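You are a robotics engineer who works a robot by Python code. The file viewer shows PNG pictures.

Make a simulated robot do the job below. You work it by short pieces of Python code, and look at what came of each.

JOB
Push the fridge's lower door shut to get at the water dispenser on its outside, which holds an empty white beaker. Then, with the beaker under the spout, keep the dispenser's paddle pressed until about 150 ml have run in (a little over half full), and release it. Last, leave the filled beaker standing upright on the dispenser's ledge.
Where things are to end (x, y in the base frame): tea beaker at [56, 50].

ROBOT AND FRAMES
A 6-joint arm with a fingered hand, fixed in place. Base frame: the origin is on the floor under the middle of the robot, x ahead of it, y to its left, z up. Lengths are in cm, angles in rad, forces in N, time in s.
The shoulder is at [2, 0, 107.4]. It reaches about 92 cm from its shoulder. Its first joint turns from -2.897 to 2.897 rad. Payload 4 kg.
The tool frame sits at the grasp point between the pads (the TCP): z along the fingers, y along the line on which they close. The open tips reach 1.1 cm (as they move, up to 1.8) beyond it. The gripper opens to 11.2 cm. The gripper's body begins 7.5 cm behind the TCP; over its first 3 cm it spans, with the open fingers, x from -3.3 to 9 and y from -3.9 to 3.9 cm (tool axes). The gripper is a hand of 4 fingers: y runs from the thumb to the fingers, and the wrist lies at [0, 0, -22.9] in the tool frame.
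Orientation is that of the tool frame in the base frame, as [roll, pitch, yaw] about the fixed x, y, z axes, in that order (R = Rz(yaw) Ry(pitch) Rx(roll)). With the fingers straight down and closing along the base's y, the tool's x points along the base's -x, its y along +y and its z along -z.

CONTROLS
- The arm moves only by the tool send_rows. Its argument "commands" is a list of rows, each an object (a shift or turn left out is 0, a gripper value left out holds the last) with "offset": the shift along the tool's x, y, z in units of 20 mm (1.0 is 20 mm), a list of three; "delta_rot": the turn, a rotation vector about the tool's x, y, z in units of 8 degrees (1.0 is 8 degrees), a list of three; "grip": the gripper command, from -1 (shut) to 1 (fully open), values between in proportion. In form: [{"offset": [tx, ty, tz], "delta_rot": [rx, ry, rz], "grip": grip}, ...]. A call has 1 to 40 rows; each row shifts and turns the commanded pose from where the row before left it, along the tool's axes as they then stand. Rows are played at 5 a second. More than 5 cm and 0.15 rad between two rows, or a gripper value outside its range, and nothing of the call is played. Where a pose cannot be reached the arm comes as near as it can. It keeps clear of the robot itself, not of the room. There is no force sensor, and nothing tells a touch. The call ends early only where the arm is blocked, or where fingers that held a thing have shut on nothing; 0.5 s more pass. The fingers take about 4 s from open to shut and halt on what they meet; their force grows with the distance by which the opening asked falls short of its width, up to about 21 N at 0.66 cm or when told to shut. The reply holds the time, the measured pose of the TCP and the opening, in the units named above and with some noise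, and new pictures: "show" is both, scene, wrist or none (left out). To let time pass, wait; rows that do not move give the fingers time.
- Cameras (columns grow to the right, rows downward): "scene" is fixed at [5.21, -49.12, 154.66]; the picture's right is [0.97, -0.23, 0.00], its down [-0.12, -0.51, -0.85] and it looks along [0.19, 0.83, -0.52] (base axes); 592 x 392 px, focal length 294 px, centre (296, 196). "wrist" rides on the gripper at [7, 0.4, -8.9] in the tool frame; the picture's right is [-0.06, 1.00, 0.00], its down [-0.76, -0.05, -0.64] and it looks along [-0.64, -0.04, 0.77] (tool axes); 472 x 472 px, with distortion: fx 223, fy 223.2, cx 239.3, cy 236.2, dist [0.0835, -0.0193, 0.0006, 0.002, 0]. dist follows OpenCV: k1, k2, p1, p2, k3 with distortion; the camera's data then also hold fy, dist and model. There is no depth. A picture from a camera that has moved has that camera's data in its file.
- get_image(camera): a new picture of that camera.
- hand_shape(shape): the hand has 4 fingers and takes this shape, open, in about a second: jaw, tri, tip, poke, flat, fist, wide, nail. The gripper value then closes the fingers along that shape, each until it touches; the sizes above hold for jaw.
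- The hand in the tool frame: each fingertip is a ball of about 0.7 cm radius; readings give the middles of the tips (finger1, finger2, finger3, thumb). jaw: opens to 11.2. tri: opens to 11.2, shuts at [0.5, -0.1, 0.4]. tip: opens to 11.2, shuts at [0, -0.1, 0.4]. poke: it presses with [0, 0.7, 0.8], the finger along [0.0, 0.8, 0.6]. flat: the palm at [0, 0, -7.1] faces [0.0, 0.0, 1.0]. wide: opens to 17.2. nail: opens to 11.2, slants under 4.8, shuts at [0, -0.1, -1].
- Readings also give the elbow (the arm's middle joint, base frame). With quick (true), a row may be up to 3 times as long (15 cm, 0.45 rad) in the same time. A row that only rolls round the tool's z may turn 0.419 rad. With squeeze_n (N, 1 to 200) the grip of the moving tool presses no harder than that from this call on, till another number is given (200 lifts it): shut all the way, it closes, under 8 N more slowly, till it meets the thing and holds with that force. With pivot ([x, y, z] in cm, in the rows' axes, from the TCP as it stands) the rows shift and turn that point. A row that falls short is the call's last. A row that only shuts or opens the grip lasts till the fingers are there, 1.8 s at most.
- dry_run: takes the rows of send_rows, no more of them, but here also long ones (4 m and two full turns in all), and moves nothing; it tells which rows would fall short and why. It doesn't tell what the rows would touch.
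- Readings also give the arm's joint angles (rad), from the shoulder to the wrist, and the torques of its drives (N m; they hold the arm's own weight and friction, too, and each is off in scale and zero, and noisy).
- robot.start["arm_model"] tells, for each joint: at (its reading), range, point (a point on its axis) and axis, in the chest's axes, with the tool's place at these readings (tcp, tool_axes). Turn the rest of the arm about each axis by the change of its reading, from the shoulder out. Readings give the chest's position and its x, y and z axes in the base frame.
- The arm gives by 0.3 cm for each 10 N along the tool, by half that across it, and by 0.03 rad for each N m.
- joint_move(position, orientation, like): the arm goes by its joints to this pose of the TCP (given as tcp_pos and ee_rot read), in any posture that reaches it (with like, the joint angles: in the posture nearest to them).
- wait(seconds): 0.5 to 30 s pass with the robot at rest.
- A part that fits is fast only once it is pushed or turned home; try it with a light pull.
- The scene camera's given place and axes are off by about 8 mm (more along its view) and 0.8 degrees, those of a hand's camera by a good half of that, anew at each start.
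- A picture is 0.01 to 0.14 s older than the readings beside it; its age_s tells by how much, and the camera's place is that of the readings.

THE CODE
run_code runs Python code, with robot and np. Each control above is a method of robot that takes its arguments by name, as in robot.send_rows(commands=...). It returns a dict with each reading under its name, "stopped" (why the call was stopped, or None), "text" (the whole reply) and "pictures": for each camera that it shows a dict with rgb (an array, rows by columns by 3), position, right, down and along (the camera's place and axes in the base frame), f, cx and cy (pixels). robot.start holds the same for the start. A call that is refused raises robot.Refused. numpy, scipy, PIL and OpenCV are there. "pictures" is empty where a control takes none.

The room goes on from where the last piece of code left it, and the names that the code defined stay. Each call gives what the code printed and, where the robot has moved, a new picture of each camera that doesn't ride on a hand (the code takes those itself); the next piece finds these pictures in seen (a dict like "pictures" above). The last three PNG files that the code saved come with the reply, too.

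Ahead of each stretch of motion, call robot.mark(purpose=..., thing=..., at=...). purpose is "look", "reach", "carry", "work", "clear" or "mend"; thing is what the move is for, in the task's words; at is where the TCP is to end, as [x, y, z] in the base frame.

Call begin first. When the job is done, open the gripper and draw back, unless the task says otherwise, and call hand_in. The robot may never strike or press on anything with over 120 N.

Request:
begin()

```text
The code runs in /workdir/runs/start0.
time: 0.0
tcp_pos: [28.97, 4.29, 129.02]
ee_rot: [-3.141, -0.001, 3.141]
opening: 11.21
shape: jaw
fingertips: [[1.9, 6.25, 0.47], [0.02, 6.21, 0.49], [-1.84, 6.15, 0.47], [0.06, -6.38, 0.33]]
joint angles: [-0.159, -0.164, 0.0, 1.672, 0.0, 1.632, -1.41]
joint torques: [-0.01, -4.69, 0.1, -5.18, 0.01, 0.04, -0.04]
elbow: [-0.86, -0.48, 146.45]
chest position: [-0.08, 0.01, 107.41]
chest axes: [[1.0, 0.0, 0.0], [0.0, 1.0, 0.0], [0.0, 0.0, 1.0]]
at 0 s; pictures: scene
```

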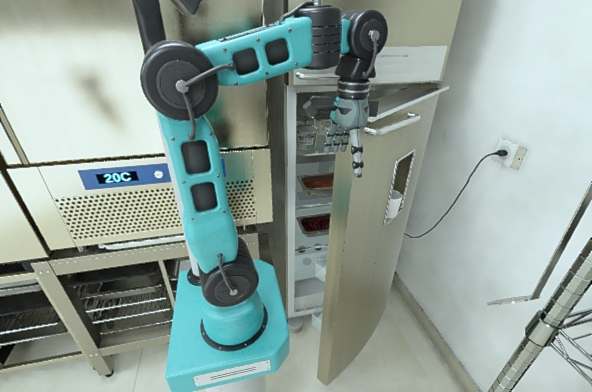

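```python
from PIL import Image
import cv2, json
print({k:v for k,v in robot.start.items() if k not in('pictures','text')})
s=robot.get_image(camera='scene'); w=robot.get_image(camera='wrist')
print(s.keys())
ps=s['pictures']['scene']; pw=w['pictures']['wrist']
print({k:v for k,v in ps.items() if k!='rgb'}); print({k:v for k,v in pw.items() if k!='rgb'})
Image.fromarray(ps['rgb']).resize((1776,1176),Image.LANCZOS).save('s.png')
Image.fromarray(pw['rgb']).resize((944,944),Image.LANCZOS).save('w.png')
```

```text
{'stopped': None, 'time': 0.0, 'tcp_pos': [28.97, 4.29, 129.02], 'ee_rot': [-3.141, -0.001, 3.141], 'opening': 11.21, 'shape': 'jaw', 'fingertips': [[1.9, 6.25, 0.47], [0.02, 6.21, 0.49], [-1.84, 6.15, 0.47], [0.06, -6.38, 0.33]], 'joint angles': [-0.159, -0.164, 0.0, 1.672, 0.0, 1.632, -1.41], 'joint torques': [-0.01, -4.69, 0.1, -5.18, 0.01, 0.04, -0.04], 'elbow': [-0.86, -0.48, 146.45], 'chest position': [-0.08, 0.01, 107.41], 'chest axes': [[1.0, 0.0, 0.0], [0.0, 1.0, 0.0], [0.0, 0.0, 1.0]], 'arm_model': {'at': [-0.15917, -0.16336, 0.0, 1.6722, -0.0007, 1.63223, -1.4111], 'range': [[-2.86234, 2.86234], [-1.46608, 2.05949], [0.0, 0.0], [0.03491, 2.56563], [-1.46608, 1.46608], [-2.00713, 2.00713], [-3.00197, 3.00197]], 'point': [[2.0, 0.0, -16.47], [2.0, 0.0, 0.0], [0.13, -0.3, 11.5], [-0.61, -0.42, 38.94], [21.23, 3.09, 44.04], [28.88, 4.32, 44.52], [28.88, 4.32, 37.52]], 'axis': [[0.0, 0.0, -1.0], [-0.1584, 0.9874, 0.0], [0.0, 0.0, 0.0], [-0.1584, 0.9874, 0.0], [0.0611, 0.0098, -0.9981], [-0.1591, 0.9873, 0.0], [0.0004, 0.0, -1.0]], 'slides': [False, False, False, False, False, False, False], 'tcp': [28.89, 4.32, 21.65], 'tool_axes': [[-1.0, 0.0, -0.0004], [0.0, 1.0, 0.0], [0.0004, 0.0, -1.0]]}}
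dict_keys(['stopped', 'text', 'taken', 'pictures'])
{'position': array([  5.21, -49.12, 154.66]), 'right': array([ 0.9739, -0.227 ,  0.    ]), 'down': array([-0.1178, -0.5056, -0.8547]), 'along': array([ 0.194 ,  0.8324, -0.5192]), 'f': 293.6, 'cx': 296.0, 'cy': 196.0, 'age_s': 0.047}
{'position': array([ 21.85,   4.79, 138.03]), 'right': array([ 0.0633,  0.998 , -0.0014]), 'down': array([ 0.7648, -0.0475,  0.6425]), 'along': array([ 0.6412, -0.0418, -0.7663]), 'f': 223.0, 'cx': 239.3, 'cy': 236.2, 'fy': 223.2, 'dist': array([ 0.0835, -0.0193,  0.0006,  0.002 ,  0.    ]), 'model': 'radial', 'age_s': 0.032}
at 0 s; pictures: s.png, w.png
```

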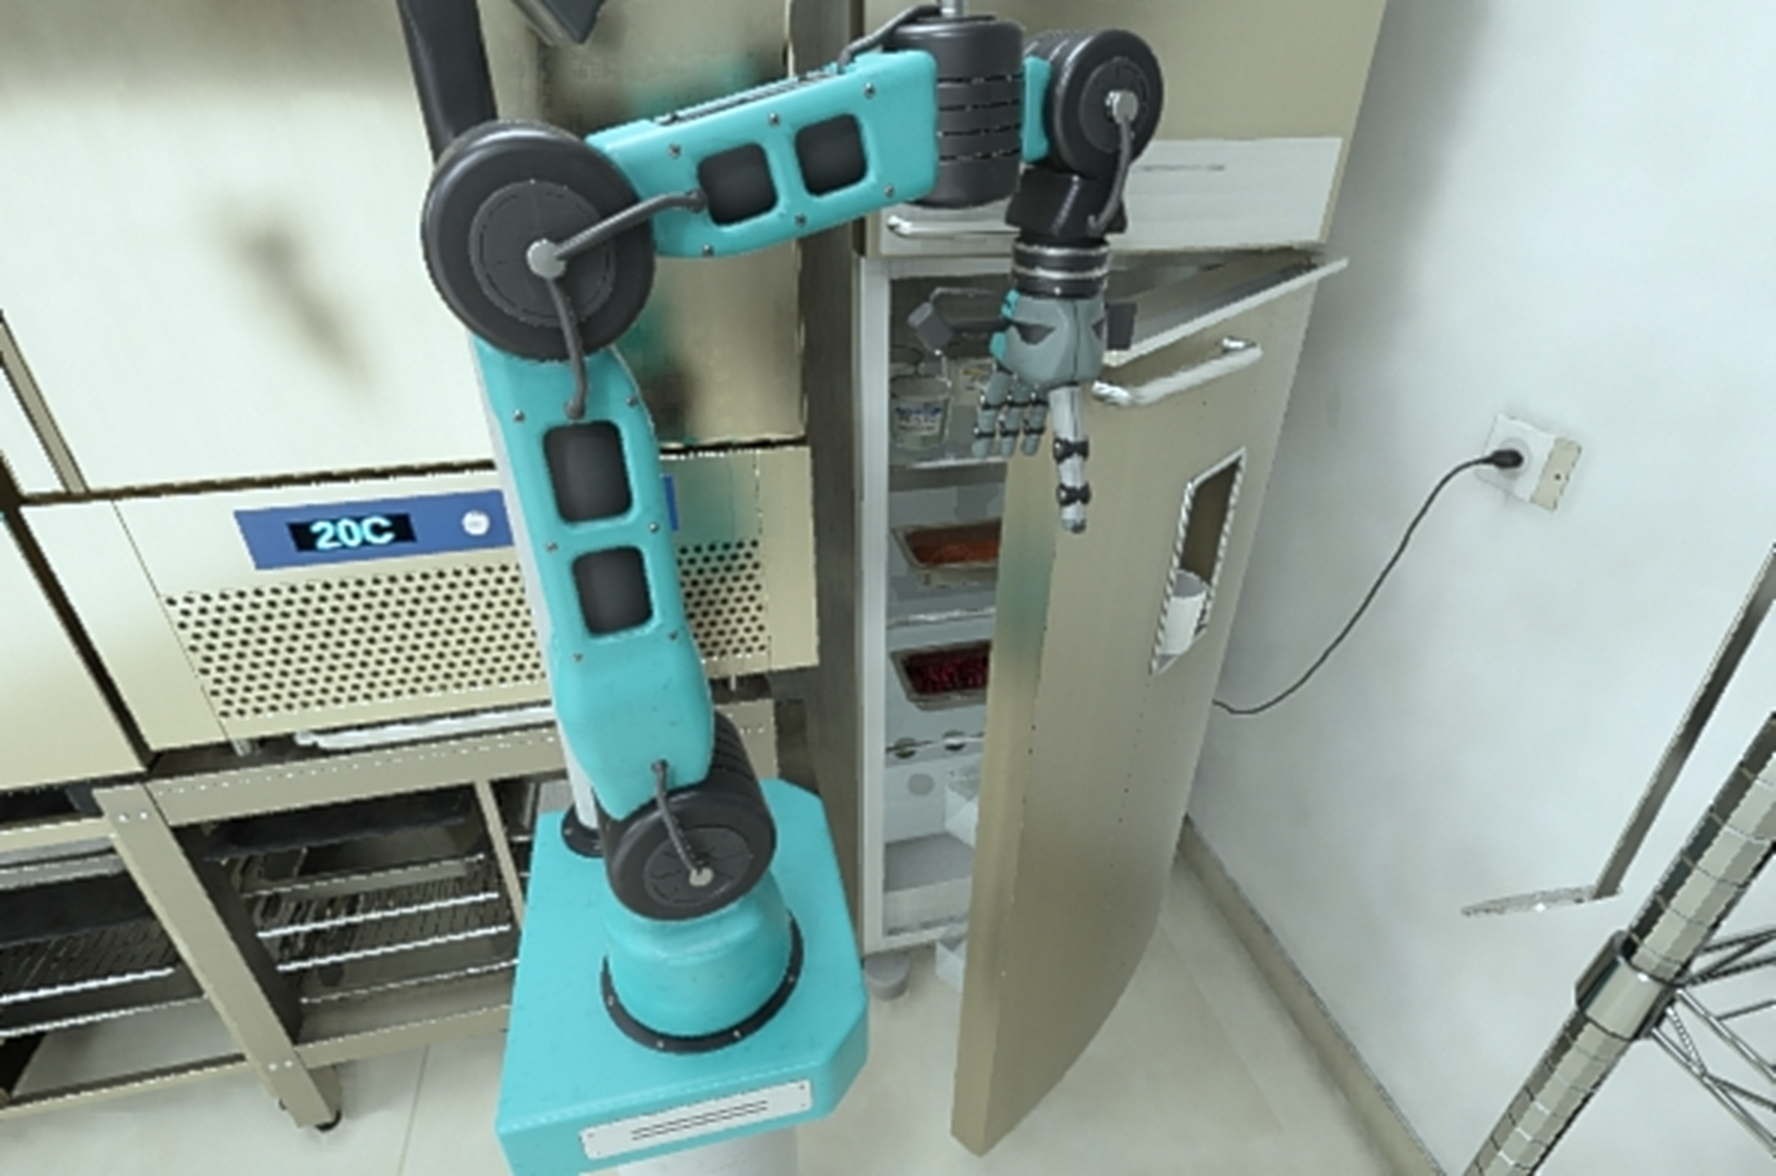

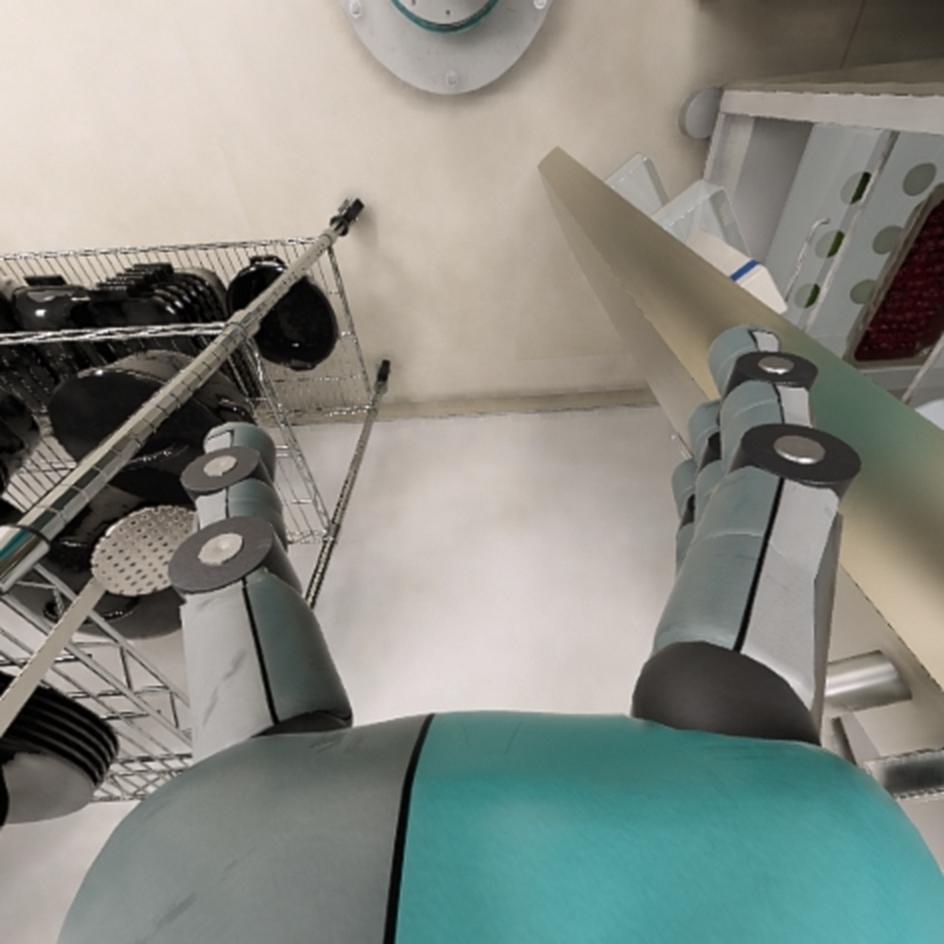

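```python
from scipy.spatial.transform import Rotation as Rot
np.set_printoptions(precision=2,suppress=True)
def ray(p,u,v):
    if 'dist' in p:
        K=np.array([[p['f'],0,p['cx']],[0,p['fy'],p['cy']],[0,0,1]])
        x,y=cv2.undistortPoints(np.array([[[u,v]]],float),K,np.array(p['dist']))[0,0]
    else: x,y=(u-p['cx'])/p['f'],(v-p['cy'])/p['f']
    d=x*np.array(p['right'])+y*np.array(p['down'])+np.array(p['along'])
    return np.array(p['position']),d/np.linalg.norm(d)
def proj(p,X):
    X=np.atleast_2d(X).astype(float)-p['position']
    c=np.stack([X@p['right'],X@p['down'],X@p['along']],1)
    K=np.array([[p['f'],0,p['cx']],[0,p.get('fy',p['f']),p['cy']],[0,0,1]])
    return cv2.projectPoints(c,np.zeros(3),np.zeros(3),K,np.array(p.get('dist',np.zeros(5))))[0][:,0]
def hit(p,u,v,ax,val):
    o,d=ray(p,u,v); return o+d*(val-o[ax])/d[ax]
def tri(*obs):
    A=np.zeros((3,3));b=np.zeros(3);rs=[ray(*o) for o in obs]
    for o,d in rs:
        M=np.eye(3)-np.outer(d,d);A+=M;b+=M@o
    X=np.linalg.solve(A,b)
    return X,[round(float(np.linalg.norm(np.cross(X-o,d))),2) for o,d in rs]
def crop(p,x0,y0,x1,y1,k,name,step=10):
    im=Image.fromarray(p['rgb']).crop((x0,y0,x1,y1)).resize(((x1-x0)*k,(y1-y0)*k),Image.BICUBIC)
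    a=np.array(im)
    for x in range((x0+step-1)//step*step,x1,step):
        X=int((x-x0+.5)*k); cv2.line(a,(X,0),(X,8),(255,0,0),1); cv2.putText(a,str(x),(X-12,20),0,0.38,(255,0,0),1)
    for y in range((y0+step-1)//step*step,y1,step):
        Y=int((y-y0+.5)*k); cv2.line(a,(0,Y),(8,Y),(255,0,0),1); cv2.putText(a,str(y),(10,Y+4),0,0.38,(255,0,0),1)
    Image.fromarray(a).save(name)
ps0,pw0=ps,pw
crop(ps,340,70,460,240,7,'a.png'); crop(pw,330,130,472,472,4,'b.png',20)
print('outer bottom',tri((ps,326.5,385),(pw,269,83)))
print('inner bottom',tri((ps,317,377),(pw,278,73)))
print('fridge bottom left',tri((ps,288,317),(pw,362,45)))
print('foot',tri((ps,296,324),(pw,351,56)))
print('wall base',hit(pw,200,208,2,0),hit(pw,320,200,2,0),hit(ps,400,290,2,0),hit(ps,467,386,2,0))
print('rack feet',hit(pw,176,104,2,0),hit(pw,192,184,2,0))
```

```text
outer bottom (array([36.64, 18.01,  5.74]), [0.9, 0.9])
inner bottom (array([33.1 , 21.95,  6.86]), [0.92, 0.92])
fridge bottom left (array([26.48, 57.37,  6.89]), [1.16, 1.16])
foot (array([30.4 , 55.49,  1.87]), [0.79, 0.79])
wall base [108.83 -29.64   0.  ] [107.77  55.87   0.  ] [102.99  65.99   0.  ] [104.01   4.68   0.  ]
rack feet [ 44.13 -30.51   0.  ] [ 89.74 -31.58   0.  ]
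at 0 s; pictures: a.png, b.png
```

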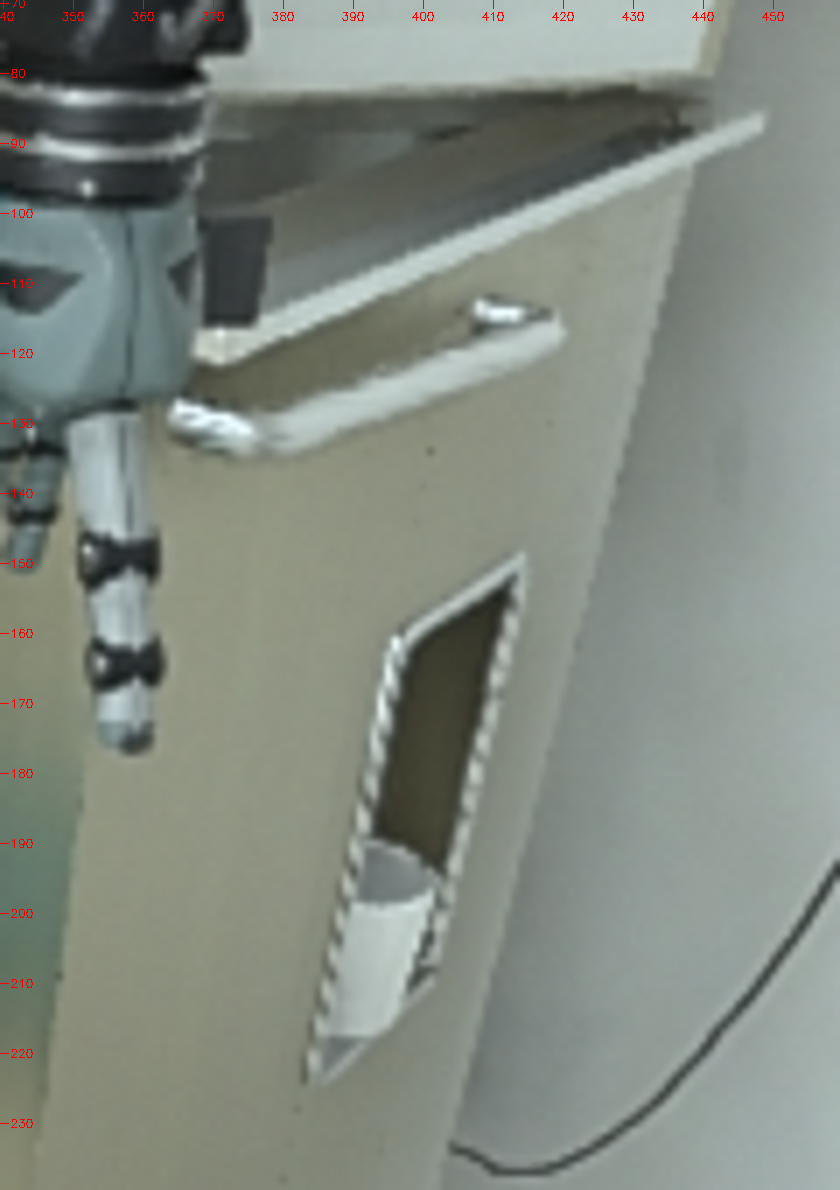

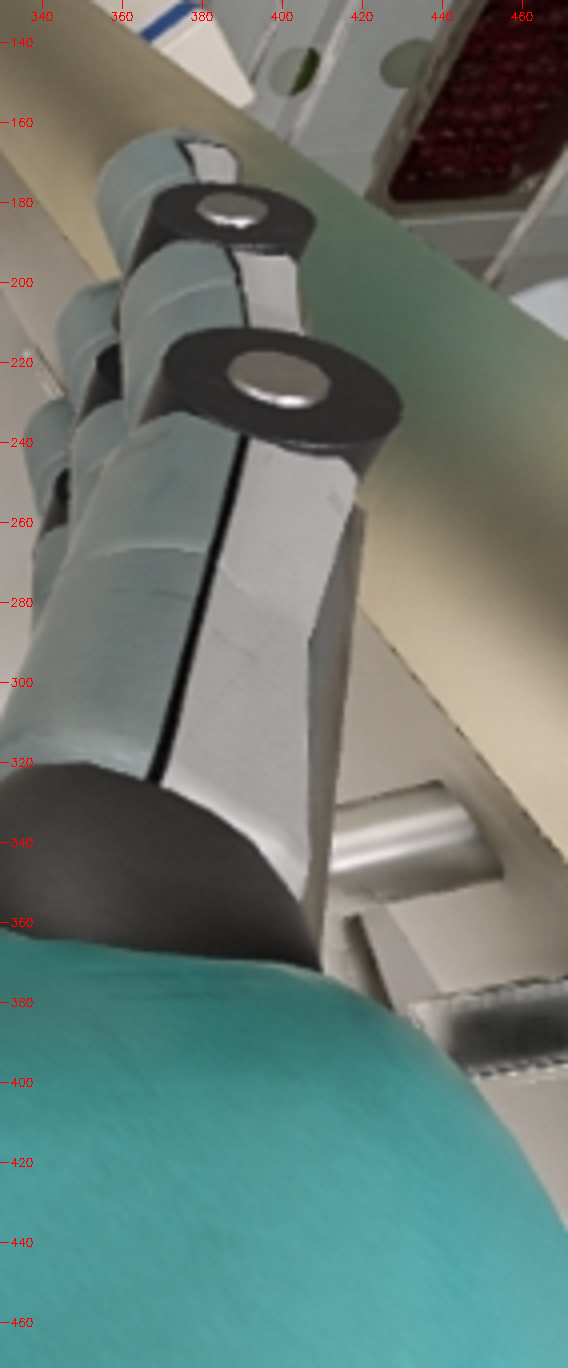

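```python
for y in (50,52,55,57):
    print(y,'upper door BR',hit(ps,441,81,1,y),'BL',hit(ps,293,85,1,y),'body TL',hit(ps,287,86,1,y),'right edge',hit(ps,403,238,1,y),hit(ps,439,93,1,y))
print('handle root',tri((ps,365,128.5),(pw,446,337)))
print('strip end',tri((ps,371,119),(pw,437,391)))
# vertical edge of door
def vline(p,a,b):
    o,d1=ray(p,*a);_,d2=ray(p,*b);return o,d1[:2]/np.linalg.norm(d1[:2]),d2[:2]/np.linalg.norm(d2[:2])
for p,a,b in((ps,(351,178),(326.5,385)),(pw,(269,83),(468,341)),(ps,(335,155),(317,377)),(pw,(278,73),(470,215))):
    print(vline(p,a,b))
def x2(p,a,q,b):
    o,d=ray(p,*a);o2,d2=ray(q,*b);t=np.linalg.solve(np.c_[d[:2],-d2[:2]],(o2-o)[:2]);return o+t[0]*d,o2+t[1]*d2
print(x2(ps,(351,178),pw,(468,341)));print(x2(ps,(335,155),pw,(470,215)))
for uv in ((326.5,385),(345,367),(365,343),(380,318),(387,302)): print(hit(ps,*uv,2,6))
for uv in ((269,83),(280,114),(300,150),(322,190)): print(hit(pw,*uv,2,6))
crop(ps,280,230,420,392,7,'a.png');crop(ps,280,0,470,130,6,'b.png')
```

```text
50 upper door BR [ 83.04  50.   134.75] BL [ 27.3   50.   135.72] body TL [ 25.28  50.   135.49] right edge [83.07 50.   60.79] [ 83.44  50.   130.48]
52 upper door BR [ 84.61  52.   134.35] BL [ 27.74  52.   135.33] body TL [ 25.68  52.   135.1 ] right edge [84.64 52.   58.9 ] [ 85.02  52.   129.99]
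55 upper door BR [ 86.97  55.   133.75] BL [ 28.41  55.   134.76] body TL [ 26.29  55.   134.52] right edge [87.   55.   56.06] [ 87.38  55.   129.26]
57 upper door BR [ 88.54  57.   133.35] BL [ 28.86  57.   134.38] body TL [ 26.69  57.   134.14] right edge [88.57 57.   54.16] [ 88.96  57.   128.77]
handle root (array([ 39.04,  18.33, 130.03]), [0.32, 0.32])
strip end (array([ 39.07,  15.73, 133.24]), [0.32, 0.32])
(array([  5.21, -49.12, 154.66]), array([0.42, 0.91]), array([0.41, 0.91]))
(array([ 21.85,   4.79, 138.03]), array([0.77, 0.64]), array([0.76, 0.65]))
(array([  5.21, -49.12, 154.66]), array([0.36, 0.93]), array([0.35, 0.94]))
(array([ 21.85,   4.79, 138.03]), array([0.58, 0.81]), array([0.56, 0.83]))
(array([ 36.14,  17.06, 117.02]), array([ 36.14,  17.06, 131.31]))
(array([ 31.98,  19.65, 123.16]), array([ 31.98,  19.65, 124.84]))
[35.7  18.07  6.  ]
[47.3  23.97  6.  ]
[62.33 33.43  6.  ]
[77.25 45.64  6.  ]
[86.62 54.95  6.  ]
[37.49 17.78  6.  ]
[50.83 23.91  6.  ]
[69.9 36.5  6. ]
[96.59 53.63  6.  ]
at 0 s; pictures: a.png, b.png
```

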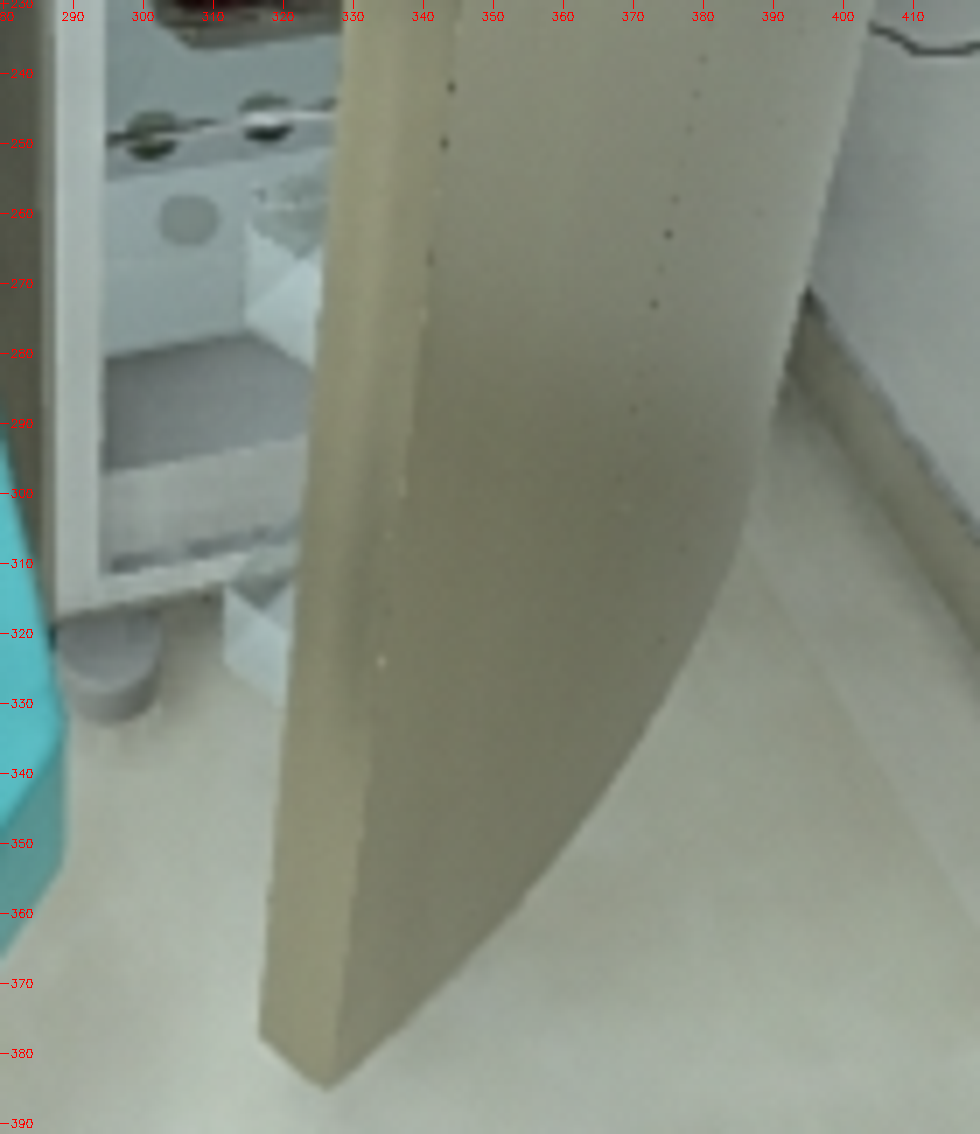

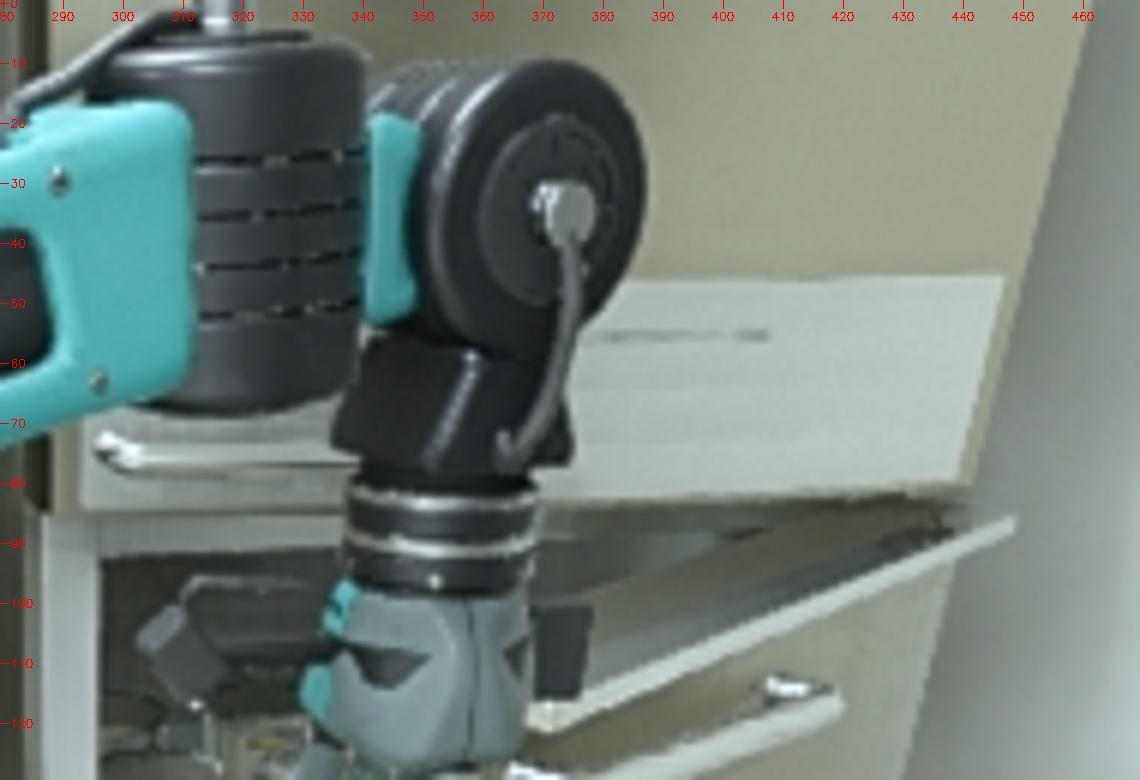

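```python
from scipy.optimize import least_squares
from scipy.spatial.transform import Slerp
am=robot.start['arm_model']; CH=np.array([0,0,107.4])
q0=np.array(am['at']); PT=np.array(am['point']); AX=np.array(am['axis']); RG=np.array(am['range']); idx=[0,1,3,4,5,6]
def fk(q,pts=False):
    R=np.eye(3);t=np.zeros(3);P=[]
    for i in idx:
        P.append(R@PT[i]+t+CH)
        r=Rot.from_rotvec(AX[i]/np.linalg.norm(AX[i])*(q[i]-q0[i])).as_matrix()
        t=R@(PT[i]-r@PT[i])+t;R=R@r
    p=R@np.array(am['tcp'])+t+CH;Rt=R@np.array(am['tool_axes']).T
    return (p,Rt,np.array(P)) if pts else (p,Rt)
def ik(p,R,qi):
    def f(x):
        q=np.zeros(7);q[idx]=x;a,b=fk(q);return np.r_[a-p,30*Rot.from_matrix(b.T@R).as_rotvec()]
    r=least_squares(f,np.clip(np.array(qi)[idx],RG[idx,0]+1e-3,RG[idx,1]-1e-3),bounds=(RG[idx,0],RG[idx,1]))
    q=np.zeros(7);q[idx]=r.x;return q,round(float(np.linalg.norm(r.fun)),2)
def ori(yaw,down=0,roll=0):
    y,d=np.radians([yaw,down]);z=np.array([np.cos(y)*np.cos(d),np.sin(y)*np.cos(d),-np.sin(d)])
    yy=np.array([np.sin(y),-np.cos(y),0]);x=np.cross(yy,z)
    return np.c_[x,yy,z]@Rot.from_euler('z',roll,degrees=True).as_matrix()
def plane(p,u,v,P0,n):
    o,d=ray(p,u,v);return o+d*((np.array(P0)-o)@n)/(d@n)
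n=np.array([-np.sin(.61),np.cos(.61),0])
for uv in ((396,161),(414,149),(402,210),(384,224)): print(plane(ps,*uv,[62.3,33.4,0],n))
print('handle',hit(ps,379,132,2,130),hit(ps,420,116,2,130),hit(ps,408,114,2,130),'strip',hit(ps,448,87,2,133.2))
print('skimmer',tri((ps,510,300),(pw,75,275)))
qi=np.array([-.3,.3,0,1.8,-.8,-.3,1.5])
for P,yw,dn in (([42,16,110],60,0),([42,16,110],60,20),([42,16,110],70,20),([42,16,110],70,35),([36,30,110],75,20),([32,50,110],90,10),([32,50,110],80,10),([56,30,100],90,0),([56,30,100],80,10),([56,50,95],90,0),([56,50,95],80,0),([56,52,105],90,10)):
    q,e=ik(np.array(P),ori(yw,dn),qi);print(P,yw,dn,q,e,fk(q,True)[2][2:5].round(0).tolist())
```

```text
[ 57.72  30.2  114.06]
[ 69.63  38.52 113.89]
[71.17 39.6  86.27]
[57.84 30.28 88.06]
handle [ 41.88  15.95 130.  ] [ 60.11  26.18 130.  ] [ 57.82  28.86 130.  ] strip [ 84.07  46.82 133.2 ]
skimmer (array([ 49.35, -24.21, 112.82]), [0.17, 0.17])
[42, 16, 110] 60 0 [ 0.4   0.64  0.    2.56 -1.47 -0.11 -0.05] 3.4 [[26.0, -10.0, 136.0], [28.0, -11.0, 114.0], [31.0, -4.0, 113.0]]
[42, 16, 110] 60 20 [ 0.34  0.41  0.    2.49 -1.19 -0.09  0.29] 0.0 [[20.0, -6.0, 142.0], [28.0, -9.0, 121.0], [31.0, -3.0, 118.0]]
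[42, 16, 110] 70 20 [ 0.35  0.47  0.    2.36 -1.24  0.11  0.29] 0.0 [[22.0, -7.0, 140.0], [31.0, -11.0, 120.0], [35.0, -4.0, 118.0]]
[42, 16, 110] 70 35 [ 0.24  0.31  0.    2.25 -1.    0.24  0.54] 0.0 [[17.0, -4.0, 143.0], [32.0, -7.0, 127.0], [36.0, -2.0, 123.0]]
[36, 30, 110] 75 20 [-0.08  0.41  0.    2.47 -1.14 -0.21  0.37] 0.0 [[21.0, 1.0, 142.0], [30.0, 2.0, 121.0], [30.0, 9.0, 118.0]]
[32, 50, 110] 90 10 [-0.57  0.65  0.    2.08 -1.15 -0.43  0.55] 0.0 [[24.0, 14.0, 136.0], [35.0, 21.0, 117.0], [32.0, 27.0, 114.0]]
[32, 50, 110] 80 10 [-0.64  0.6   0.    2.19 -1.02 -0.66  0.62] 0.0 [[22.0, 15.0, 137.0], [31.0, 22.0, 118.0], [28.0, 28.0, 114.0]]
[56, 30, 100] 90 0 [-0.01  1.16  0.    1.41 -1.47 -0.01  0.57] 3.15 [[39.0, 0.0, 119.0], [54.0, 0.0, 103.0], [55.0, 8.0, 102.0]]
[56, 30, 100] 80 10 [-0.01  1.05  0.    1.61 -1.33 -0.07  0.51] 0.0 [[37.0, 0.0, 124.0], [51.0, 0.0, 106.0], [52.0, 8.0, 104.0]]
[56, 50, 95] 90 0 [-0.34  1.46  0.    0.82 -1.31 -0.22  0.89] 0.0 [[39.0, 13.0, 108.0], [57.0, 20.0, 96.0], [56.0, 27.0, 95.0]]
[56, 50, 95] 80 0 [-0.37  1.33  0.    1.17 -1.22 -0.43  0.72] 0.0 [[38.0, 14.0, 113.0], [53.0, 20.0, 97.0], [52.0, 27.0, 95.0]]
[56, 52, 105] 90 10 [-0.38  1.18  0.    0.94 -1.15 -0.04  1.07] 0.0 [[37.0, 14.0, 119.0], [56.0, 22.0, 111.0], [56.0, 29.0, 109.0]]
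at 0 s; pictures: none, as the robot has not moved
```

```python
cmd={'p':np.array([28.95,4.3,129.03]),'R':Rot.from_euler('xyz',[np.pi,0,np.pi]).as_matrix(),'q':q0.copy()}
def rows_of(poses,p=None,R=None):
    p=cmd['p'] if p is None else p;R=cmd['R'] if R is None else R;rows=[]
    for ps_ in poses:
        r={'offset':(R.T@(ps_[0]-p)/2).tolist(),'delta_rot':(Rot.from_matrix(R.T@ps_[1]).as_rotvec()/np.radians(8)).tolist()}
        if len(ps_)>2 and ps_[2] is not None:r['grip']=float(ps_[2])
        rows.append(r);p,R=ps_[0],ps_[1]
    return rows
def path(ctrl,R1,n,grip=None,p=None,R=None,ease=True):
    from math import comb
    p=cmd['p'] if p is None else p;R=cmd['R'] if R is None else R
    C=np.vstack([p,np.atleast_2d(ctrl)]).astype(float);m=len(C)-1;sl=Slerp([0,1],Rot.from_matrix([R,R1]));out=[]
    for i in range(1,n+1):
        t=i/n
        if ease:t=min(1,.5*t+.5*(3*t*t-2*t**3))
        out.append((sum(comb(m,k)*t**k*(1-t)**(m-k)*C[k] for k in range(m+1)),sl(t).as_matrix(),grip))
    return out
def rep(r):
    global last;last=r
    for k in ('stopped','time','tcp_pos','ee_rot','opening','fingertips','joint angles','joint torques'):print(k,r.get(k))
    cmd['q']=np.array(r['joint angles'])
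    Rm=Rot.from_euler('xyz',r['ee_rot']).as_matrix()
    print('err',np.array(r['tcp_pos'])-cmd['p'],np.round(Rot.from_matrix(cmd['R'].T@Rm).as_rotvec(),3).tolist())
def go(poses,**kw):
    r=robot.send_rows(commands=rows_of(poses),**kw);cmd['p'],cmd['R']=poses[-1][0],poses[-1][1];rep(r);return r
def check(poses,every=2):
    q=cmd['q']
    for i,ps_ in enumerate(poses):
        q,e=ik(ps_[0],ps_[1],q)
        if i%every==every-1 or e>.05 or i==len(poses)-1:print(i,ps_[0].round(1),q,e,'cam',(ps_[0]+ps_[1]@[8,0,-8.9]).round(0),'wr',fk(q,True)[2][4].round(0))
def wpic(name='w.png'):
    p=robot.get_image(camera='wrist')['pictures']['wrist'];Image.fromarray(p['rgb']).resize((944,944),Image.LANCZOS).save(name);return p
def spic():
    return robot.get_image(camera='scene')['pictures']['scene']
P1=path([[38,3,116],[44,8,110],[43,15,110]],ori(78,15),24)
check(P1);print(robot.dry_run(commands=rows_of(P1))['text'])
```

```text
1 [ 30.3   4.1 127.1] [-0.35  0.01  0.    1.56  1.31  1.65 -2.45] 0.0 cam [ 23.   4. 136.] wr [ 31.   3. 150.]
2 [ 31.2   4.1 125.9] [-0.31  0.08  0.    1.52  1.47  1.69 -2.6 ] 0.31 cam [ 24.   4. 135.] wr [ 33.   2. 149.]
3 [ 32.1   4.1 124.6] [-0.26  0.13  0.    1.5   1.47  1.74 -2.6 ] 0.91 cam [ 25.   4. 134.] wr [ 35.   1. 148.]
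4 [ 33.    4.1 123.3] [-0.21  0.18  0.    1.48  1.47  1.79 -2.6 ] 1.49 cam [ 26.   4. 133.] wr [ 37.  -0. 147.]
5 [ 34.1   4.3 122. ] [-0.17  0.24  0.    1.46  1.47  1.85 -2.59] 2.04 cam [ 28.   4. 132.] wr [ 39.  -2. 145.]
6 [ 35.1   4.4 120.6] [-0.13  0.29  0.    1.44  1.47  1.9  -2.57] 2.56 cam [ 29.   4. 131.] wr [ 41.  -3. 144.]
7 [ 36.1   4.7 119.3] [-0.09  0.35  0.    1.42  1.47  1.96 -2.55] 3.07 cam [ 31.   4. 130.] wr [ 43.  -4. 142.]
8 [ 37.1   5.  118. ] [-0.06  0.4   0.    1.39  1.47  2.01 -2.52] 3.64 cam [ 32.   4. 129.] wr [ 45.  -5. 140.]
9 [ 38.    5.5 116.8] [-0.06  0.45  0.    1.37  1.47  2.01 -2.46] 5.02 cam [ 34.   5. 128.] wr [ 46.  -5. 139.]
10 [ 38.9   6.  115.7] [-0.05  0.49  0.    1.34  1.47  2.01 -2.4 ] 6.96 cam [ 35.   5. 127.] wr [ 47.  -5. 138.]
11 [ 39.7   6.5 114.6] [-0.05  0.53  0.    1.31  1.47  2.01 -2.33] 9.14 cam [ 36.   5. 126.] wr [ 48.  -5. 137.]
12 [ 40.5   7.2 113.7] [-0.06  0.56  0.    1.28  1.47  2.01 -2.25] 11.44 cam [ 37.   5. 125.] wr [ 49.  -5. 136.]
13 [ 41.1   7.9 112.9] [-0.06  0.59  0.    1.25  1.47  2.01 -2.17] 13.77 cam [ 38.   5. 124.] wr [ 50.  -5. 135.]
14 [ 41.7   8.6 112.2] [-0.07  0.61  0.    1.21  1.47  2.01 -2.08] 16.09 cam [ 39.   6. 124.] wr [ 51.  -4. 135.]
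15 [ 42.1   9.4 111.6] [-0.08  0.63  0.    1.18  1.47  2.01 -1.99] 18.35 cam [ 40.   6. 123.] wr [ 52.  -4. 135.]
16 [ 42.5  10.2 111.1] [-0.09  0.65  0.    1.13  1.47  2.01 -1.88] 20.51 cam [ 41.   6. 122.] wr [ 52.  -3. 135.]
17 [ 42.8  11.  110.8] [-0.11  0.67  0.    1.08  1.47  2.01 -1.77] 22.52 cam [ 41.   7. 122.] wr [ 53.  -2. 135.]
18 [ 43.   11.8 110.5] [-0.14  0.68  0.    1.02  1.47  2.01 -1.64] 24.35 cam [ 41.   7. 121.] wr [ 53.  -1. 136.]
19 [ 43.1  12.6 110.3] [-0.17  0.7   0.    0.95  1.47  2.01 -1.51] 25.97 cam [ 42.   7. 121.] wr [ 54.   1. 137.]
20 [ 43.1  13.3 110.1] [-0.2   0.71  0.    0.87  1.47  2.01 -1.37] 27.35 cam [ 42.   8. 121.] wr [ 54.   2. 138.]
21 [ 43.1  13.9 110. ] [-0.23  0.73  0.    0.78  1.47  2.01 -1.24] 28.48 cam [ 42.   8. 120.] wr [ 54.   4. 139.]
22 [ 43.1  14.5 110. ] [-0.26  0.76  0.    0.69  1.47  2.01 -1.11] 29.38 cam [ 42.   8. 120.] wr [ 54.   6. 140.]
23 [ 43.  15. 110.] [-0.28  0.79  0.    0.59  1.47  2.01 -0.99] 30.04 cam [ 42.   9. 120.] wr [ 54.   7. 140.]
would fall short: row 1, 4, 5, 6, 7, 8, 9, 10, 11, 12, 13, 14, 15, 16, 17, 18, 19, 20, 21, 22, 23, 24 (row 1: the arm can't take that pose from this posture; short by 0.5 cm and 0.017 rad; another posture of the arm reaches the last pose)
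fingertips at the last pose, as now bent (base frame): [[49.2, 14.7, 111.8], [49.1, 14.2, 109.9], [49.0, 13.7, 108.1], [36.7, 16.6, 110.0]]
at 0 s; pictures: scene
```

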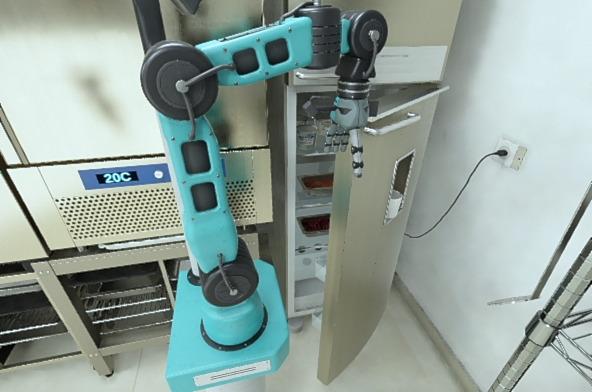

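```python
qA,e=ik(np.array([43,15,110.]),ori(78,15),qi);print(qA,e)
def jpath(qs,n,grip=None):
    from math import comb
    C=np.array(qs);m=len(C)-1;out=[];Q=[]
    for i in range(1,n+1):
        t=i/n;t=.5*t+.5*(3*t*t-2*t**3)
        q=sum(comb(m,k)*t**k*(1-t)**(m-k)*C[k] for k in range(m+1));Q.append(q);out.append((*fk(q),grip))
    return out,Q
# door outline (xy), handle
door=np.array([[32,20.5],[36,17.3],[47.3,23.5],[62.3,33],[77,45]])
D2=np.vstack([np.linspace(a,b,20) for a,b in zip(door[:-1],door[1:])])
H3=np.vstack([np.linspace([39,18,130],[41.9,14.5,130],6),np.linspace([41.9,14.5,130],[60,25,130],20),np.linspace([39,15.7,133.2],[84,46.8,133.2],40)])
hp=np.array([[x,y,z] for x in(-3.3,3.3) for y in(-3.9,3.9) for z in(0.3,-6,-12,-18)]+[[9.5,y,z] for y in(-2,2.5) for z in(-7.5,-12)])
def clear(p,R):
    X=p+hp@R.T
    return np.linalg.norm(X[:,None,:2]-D2,axis=2).min().round(1),np.linalg.norm(X[:,None]-H3,axis=2).min().round(1)
qm=(q0+qA)/2;qm[0]=0.3
P1,Q=jpath([q0,qm,qA],20)
for p,q,r in zip(P1,Q,rows_of(P1)):print(p[0].round(1),q,clear(p[0],p[1]),round(np.linalg.norm(r['offset'])*2,1),round(np.linalg.norm(r['delta_rot'])*.1396,3))
print(robot.dry_run(commands=rows_of(P1))['text'])
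```

```text
[ 0.39  0.6   0.    2.21 -1.37  0.25  0.28] 0.0
[ 30.   4. 128.] [-0.13 -0.14  0.    1.69 -0.04  1.59 -1.36] (np.float64(9.8), np.float64(9.7)) 1.5 0.035
[ 31.4   3.7 126.6] [-0.1  -0.11  0.    1.71 -0.09  1.54 -1.3 ] (np.float64(10.0), np.float64(9.3)) 1.9 0.043
[ 32.8   3.5 125. ] [-0.07 -0.08  0.    1.73 -0.15  1.49 -1.23] (np.float64(10.4), np.float64(9.4)) 2.2 0.05
[ 34.2   3.2 123.1] [-0.03 -0.05  0.    1.75 -0.21  1.42 -1.15] (np.float64(10.6), np.float64(9.1)) 2.4 0.058
[ 35.6   3.1 121.1] [ 0.01 -0.01  0.    1.78 -0.28  1.35 -1.07] (np.float64(10.0), np.float64(9.4)) 2.5 0.067
[ 36.9   3.2 118.9] [ 0.05  0.03  0.    1.81 -0.35  1.27 -0.97] (np.float64(9.5), np.float64(9.9)) 2.5 0.078
[ 38.    3.4 116.6] [ 0.09  0.08  0.    1.84 -0.43  1.19 -0.88] (np.float64(9.0), np.float64(9.9)) 2.5 0.091
[ 38.9   4.  114.5] [ 0.13  0.12  0.    1.88 -0.52  1.11 -0.78] (np.float64(8.6), np.float64(9.8)) 2.4 0.104
[ 39.6   4.8 112.4] [ 0.17  0.17  0.    1.91 -0.6   1.03 -0.67] (np.float64(8.1), np.float64(10.2)) 2.3 0.118
[ 40.1   5.8 110.7] [ 0.21  0.22  0.    1.94 -0.69  0.94 -0.57] (np.float64(7.6), np.float64(10.9)) 2.1 0.13
[ 40.4   7.  109.2] [ 0.24  0.27  0.    1.98 -0.77  0.85 -0.46] (np.float64(6.6), np.float64(11.0)) 1.9 0.142
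[ 40.7   8.3 108.2] [ 0.27  0.31  0.    2.01 -0.86  0.77 -0.36] (np.float64(5.8), np.float64(10.7)) 1.7 0.151
[ 40.9   9.7 107.6] [ 0.29  0.36  0.    2.04 -0.94  0.68 -0.25] (np.float64(5.5), np.float64(10.3)) 1.5 0.157
[ 41.1  11.  107.4] [ 0.32  0.4   0.    2.07 -1.02  0.6  -0.16] (np.float64(5.2), np.float64(10.0)) 1.3 0.159
[ 41.4  12.1 107.5] [ 0.34  0.44  0.    2.1  -1.09  0.53 -0.06] (np.float64(3.7), np.float64(9.9)) 1.2 0.158
[ 41.6  13.1 107.8] [ 0.35  0.48  0.    2.13 -1.16  0.46  0.02] (np.float64(2.7), np.float64(9.9)) 1.1 0.154
[ 42.   13.9 108.3] [ 0.36  0.52  0.    2.16 -1.23  0.39  0.1 ] (np.float64(2.1), np.float64(10.0)) 1.0 0.145
[ 42.3  14.4 108.9] [ 0.37  0.55  0.    2.18 -1.29  0.34  0.17] (np.float64(1.9), np.float64(9.9)) 0.9 0.132
[ 42.7  14.8 109.5] [ 0.38  0.58  0.    2.2  -1.33  0.29  0.23] (np.float64(1.9), np.float64(10.1)) 0.8 0.115
[ 43.  15. 110.] [ 0.39  0.6   0.    2.21 -1.37  0.25  0.28] (np.float64(2.0), np.float64(9.8)) 0.6 0.095
every row is in reach
fingertips at the last pose, as now bent (base frame): [[49.2, 14.7, 111.7], [49.1, 14.2, 109.9], [49.0, 13.7, 108.1], [36.8, 16.6, 109.9]]
at 0 s; pictures: scene
```

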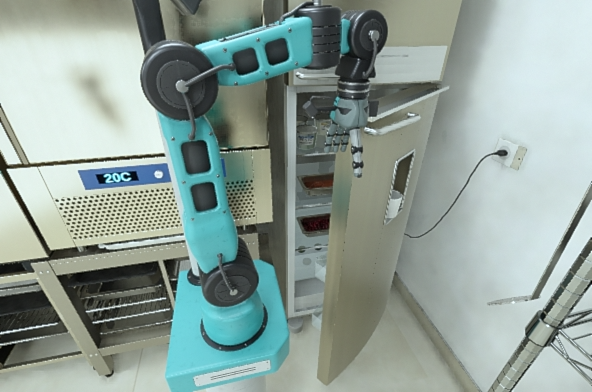

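```python
qA,e=ik(np.array([43.5,14.3,110.]),ori(78,15),qi);print(qA,e)
qm=(q0+qA)/2;qm[0]=0.3;qm[1]-=.04
P1,Q=jpath([q0,qm,qA],23)
robot.mark(purpose='reach',thing="fridge's lower door",at=[43.5,14.3,110])
r=robot.hand_shape(shape='fist');print(r['fingertips'],r['tcp_pos'])
go(P1);pw1=wpic()
```

```text
[ 0.4   0.61  0.    2.19 -1.38  0.26  0.29] 0.0
[[1.91, -3.15, -8.55], [-0.03, -0.47, 0.42], [-1.88, -3.26, -8.56], [0.06, -1.1, 0.04]] [28.97, 4.29, 129.03]
stopped None
time 6.7
tcp_pos [43.44, 14.33, 110.06]
ee_rot [-3.138, -1.309, 1.354]
opening 0.0
fingertips [[1.91, -3.15, -8.55], [0.0, -1.21, -7.52], [-1.86, -3.21, -8.67], [-0.02, -0.85, -0.74]]
joint angles [0.4, 0.606, 0.0, 2.194, -1.379, 0.258, 0.293]
joint torques [-0.16, -15.62, 0.15, -2.37, -1.61, -0.27, -0.03]
err [-0.06  0.03  0.06] [-0.004, 0.0, 0.002]
at 7 s; pictures: scene, w.png
```

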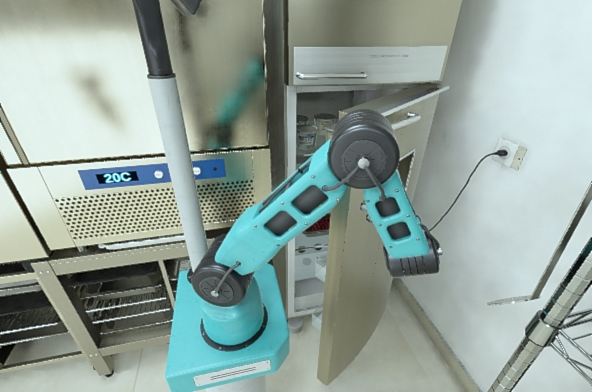

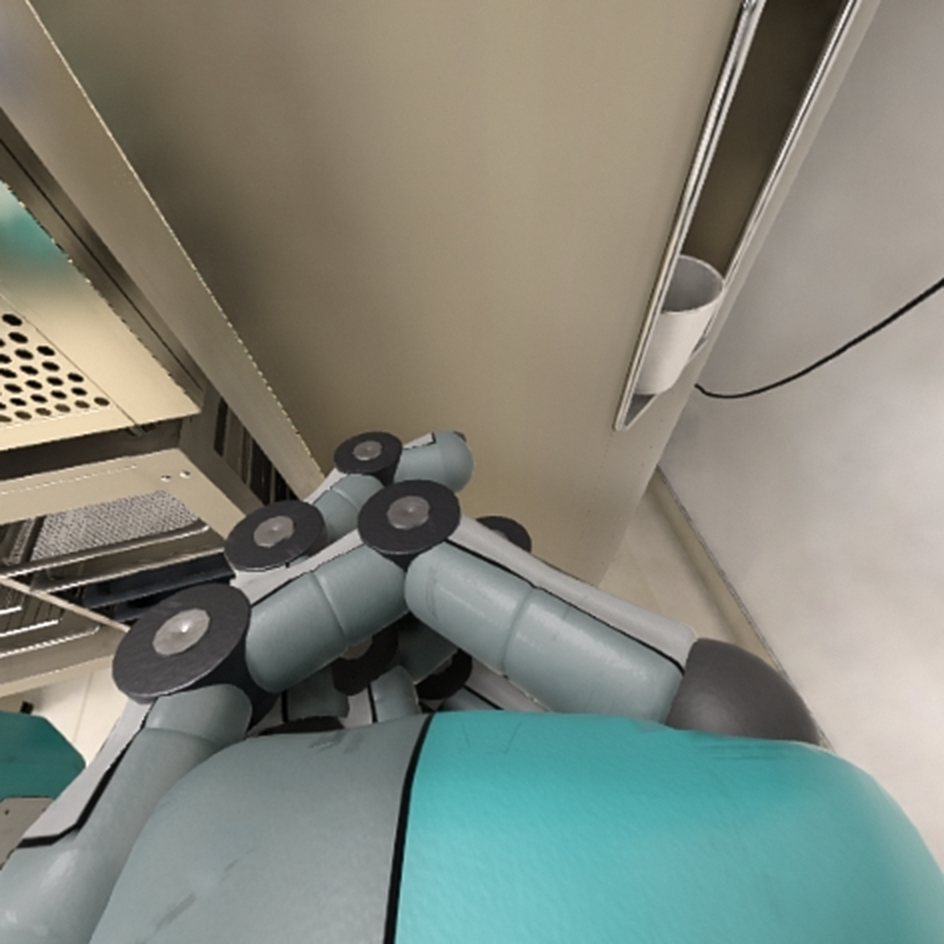

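```python
ps1=seen['scene']
print('frame BL',tri((ps0,384,224),(pw1,308,215)))
print('rim centre',tri((ps0,395,194.3),(pw1,341,141)))
print('edge',x2(ps0,(351,178),pw1,(22,0)),x2(pw0,(468,341),pw1,(22,0)),x2(pw0,(468,341),pw1,(160,235)))
crop(pw1,290,110,380,230,8,'a.png');crop(ps1,280,35,460,125,7,'b.png')
```

```text
frame BL (array([58.66, 31.27, 87.18]), [0.14, 0.14])
rim centre (array([67.43, 40.9 , 93.75]), [0.19, 0.19])
edge (array([ 37.72,  20.44, 115.1 ]), array([ 37.72,  20.44, 117.5 ])) (array([ 38.3 ,  18.91, 130.3 ]), array([ 38.3 ,  18.91, 117.7 ])) (array([ 38.1 ,  18.75, 130.39]), array([ 38.1 ,  18.75, 105.75]))
at 7 s; pictures: a.png, b.png
```

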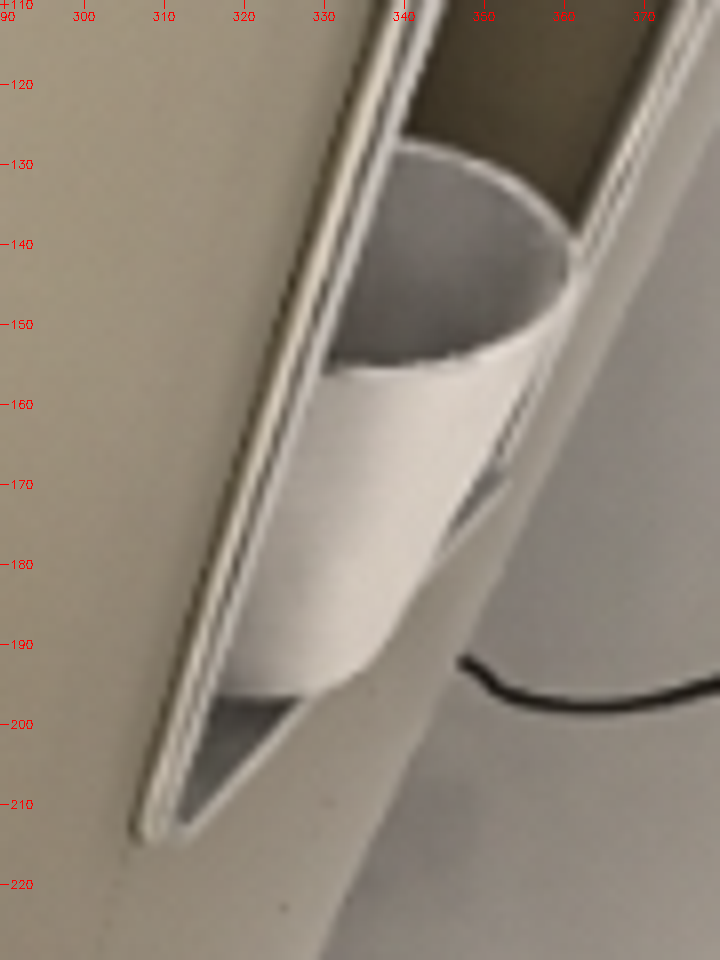

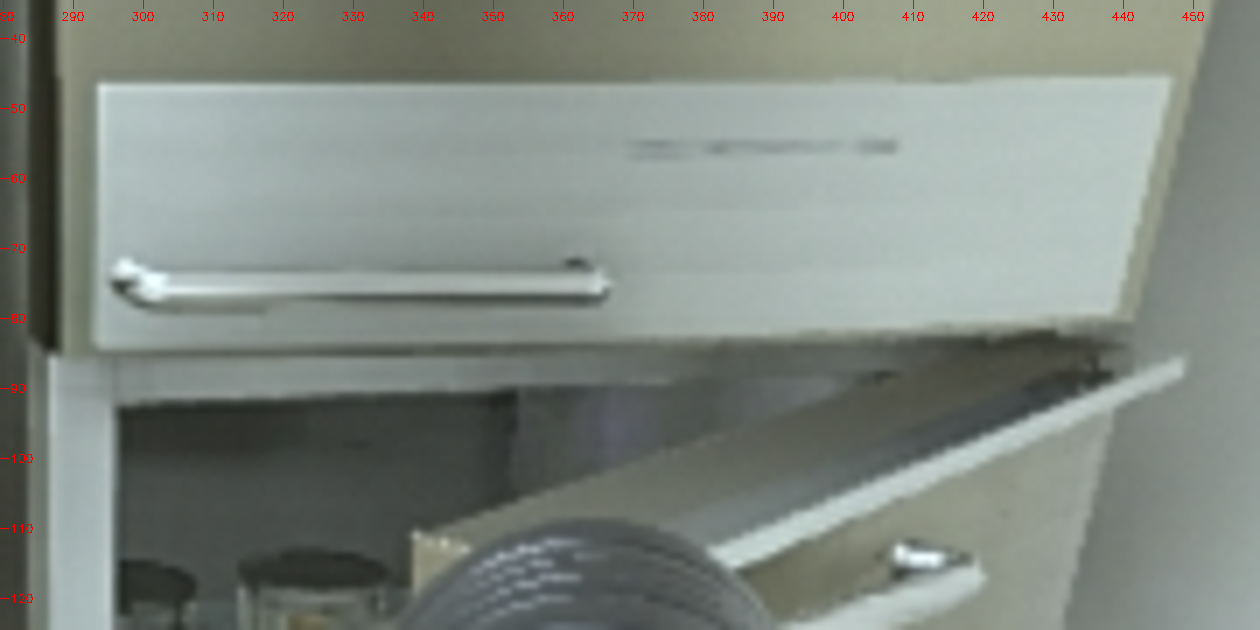

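```python
Hn=np.array([85,54.]);r0=52.0
def arc(a):return np.array([Hn[0]-r0*np.cos(np.radians(a)),Hn[1]-r0*np.sin(np.radians(a)),110])
pts=[cmd['p']]+[p[0] for p in path([[45.5,18,110],arc(39)],cmd['R'],20,ease=False)]+[arc(a) for a in np.linspace(38.8,13,100)]
pts=np.array(pts);S=np.r_[0,np.cumsum(np.linalg.norm(np.diff(pts,axis=0),axis=1))];print(S[-1])
v=np.interp(np.arange(38),[0,3,5,11,18,30,37],[.9,.9,.5,.5,1.1,1.1,.35]);s=np.cumsum(v)/v.sum()*S[-1]
P2=[(np.array([np.interp(x,S,pts[:,k]) for k in range(3)]),ori(78+5*max(0,x-8)/(S[-1]-8),15-3*x/S[-1]),None) for x in s]
check(P2,6);d=robot.dry_run(commands=rows_of(P2))['text'];print(d)
if d.startswith('every'):
    robot.mark(purpose='work',thing="fridge's lower door",at=P2[-1][0].tolist())
    go(P2);pw2=wpic()
```

```text
30.839969802286657
5 [ 44.9  18.7 110. ] [ 0.27  0.62  0.    2.16 -1.35  0.15  0.34] 0.0 cam [ 43.  12. 120.] wr [ 40.  -3. 116.]
11 [ 44.4  21.6 110. ] [ 0.2   0.61  0.    2.19 -1.33  0.08  0.34] 0.0 cam [ 43.  15. 120.] wr [ 40.  -0. 116.]
17 [ 41.6  25.4 110. ] [ 0.11  0.58  0.    2.28 -1.32 -0.01  0.29] 0.0 cam [ 40.  19. 120.] wr [ 37.   4. 115.]
23 [ 38.4  30.9 110. ] [-0.05  0.56  0.    2.35 -1.3  -0.15  0.27] 0.0 cam [ 37.  24. 120.] wr [ 35.   9. 115.]
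29 [ 35.9  36.9 110. ] [-0.23  0.56  0.    2.34 -1.26 -0.3   0.32] 0.0 cam [ 35.  30. 120.] wr [ 33.  15. 115.]
35 [ 34.5  41.5 110. ] [-0.37  0.58  0.    2.29 -1.21 -0.4   0.41] 0.0 cam [ 34.  35. 120.] wr [ 32.  19. 115.]
37 [ 34.3  42.3 110. ] [-0.39  0.58  0.    2.28 -1.2  -0.42  0.42] 0.0 cam [ 33.  35. 120.] wr [ 32.  20. 115.]
every row is in reach
fingertips at the last pose, as now bent (base frame): [[30.1, 34.8, 113.7], [32.2, 35.2, 111.6], [30.0, 33.9, 110.0], [33.3, 41.7, 110.2]]
stopped None
time 14.8
tcp_pos [34.42, 42.33, 110.02]
ee_rot [3.136, -1.358, 1.453]
opening 0.0
fingertips [[1.91, -3.15, -8.55], [-0.06, -0.99, -7.57], [-1.86, -3.21, -8.67], [0.09, -0.69, -0.56]]
joint angles [-0.394, 0.572, 0.0, 2.281, -1.189, -0.419, 0.426]
joint torques [-0.06, -15.5, 0.0, -2.44, -1.51, -0.3, 0.01]
err [0.09 0.03 0.02] [-0.001, -0.003, -0.001]
at 15 s; pictures: scene, w.png
```

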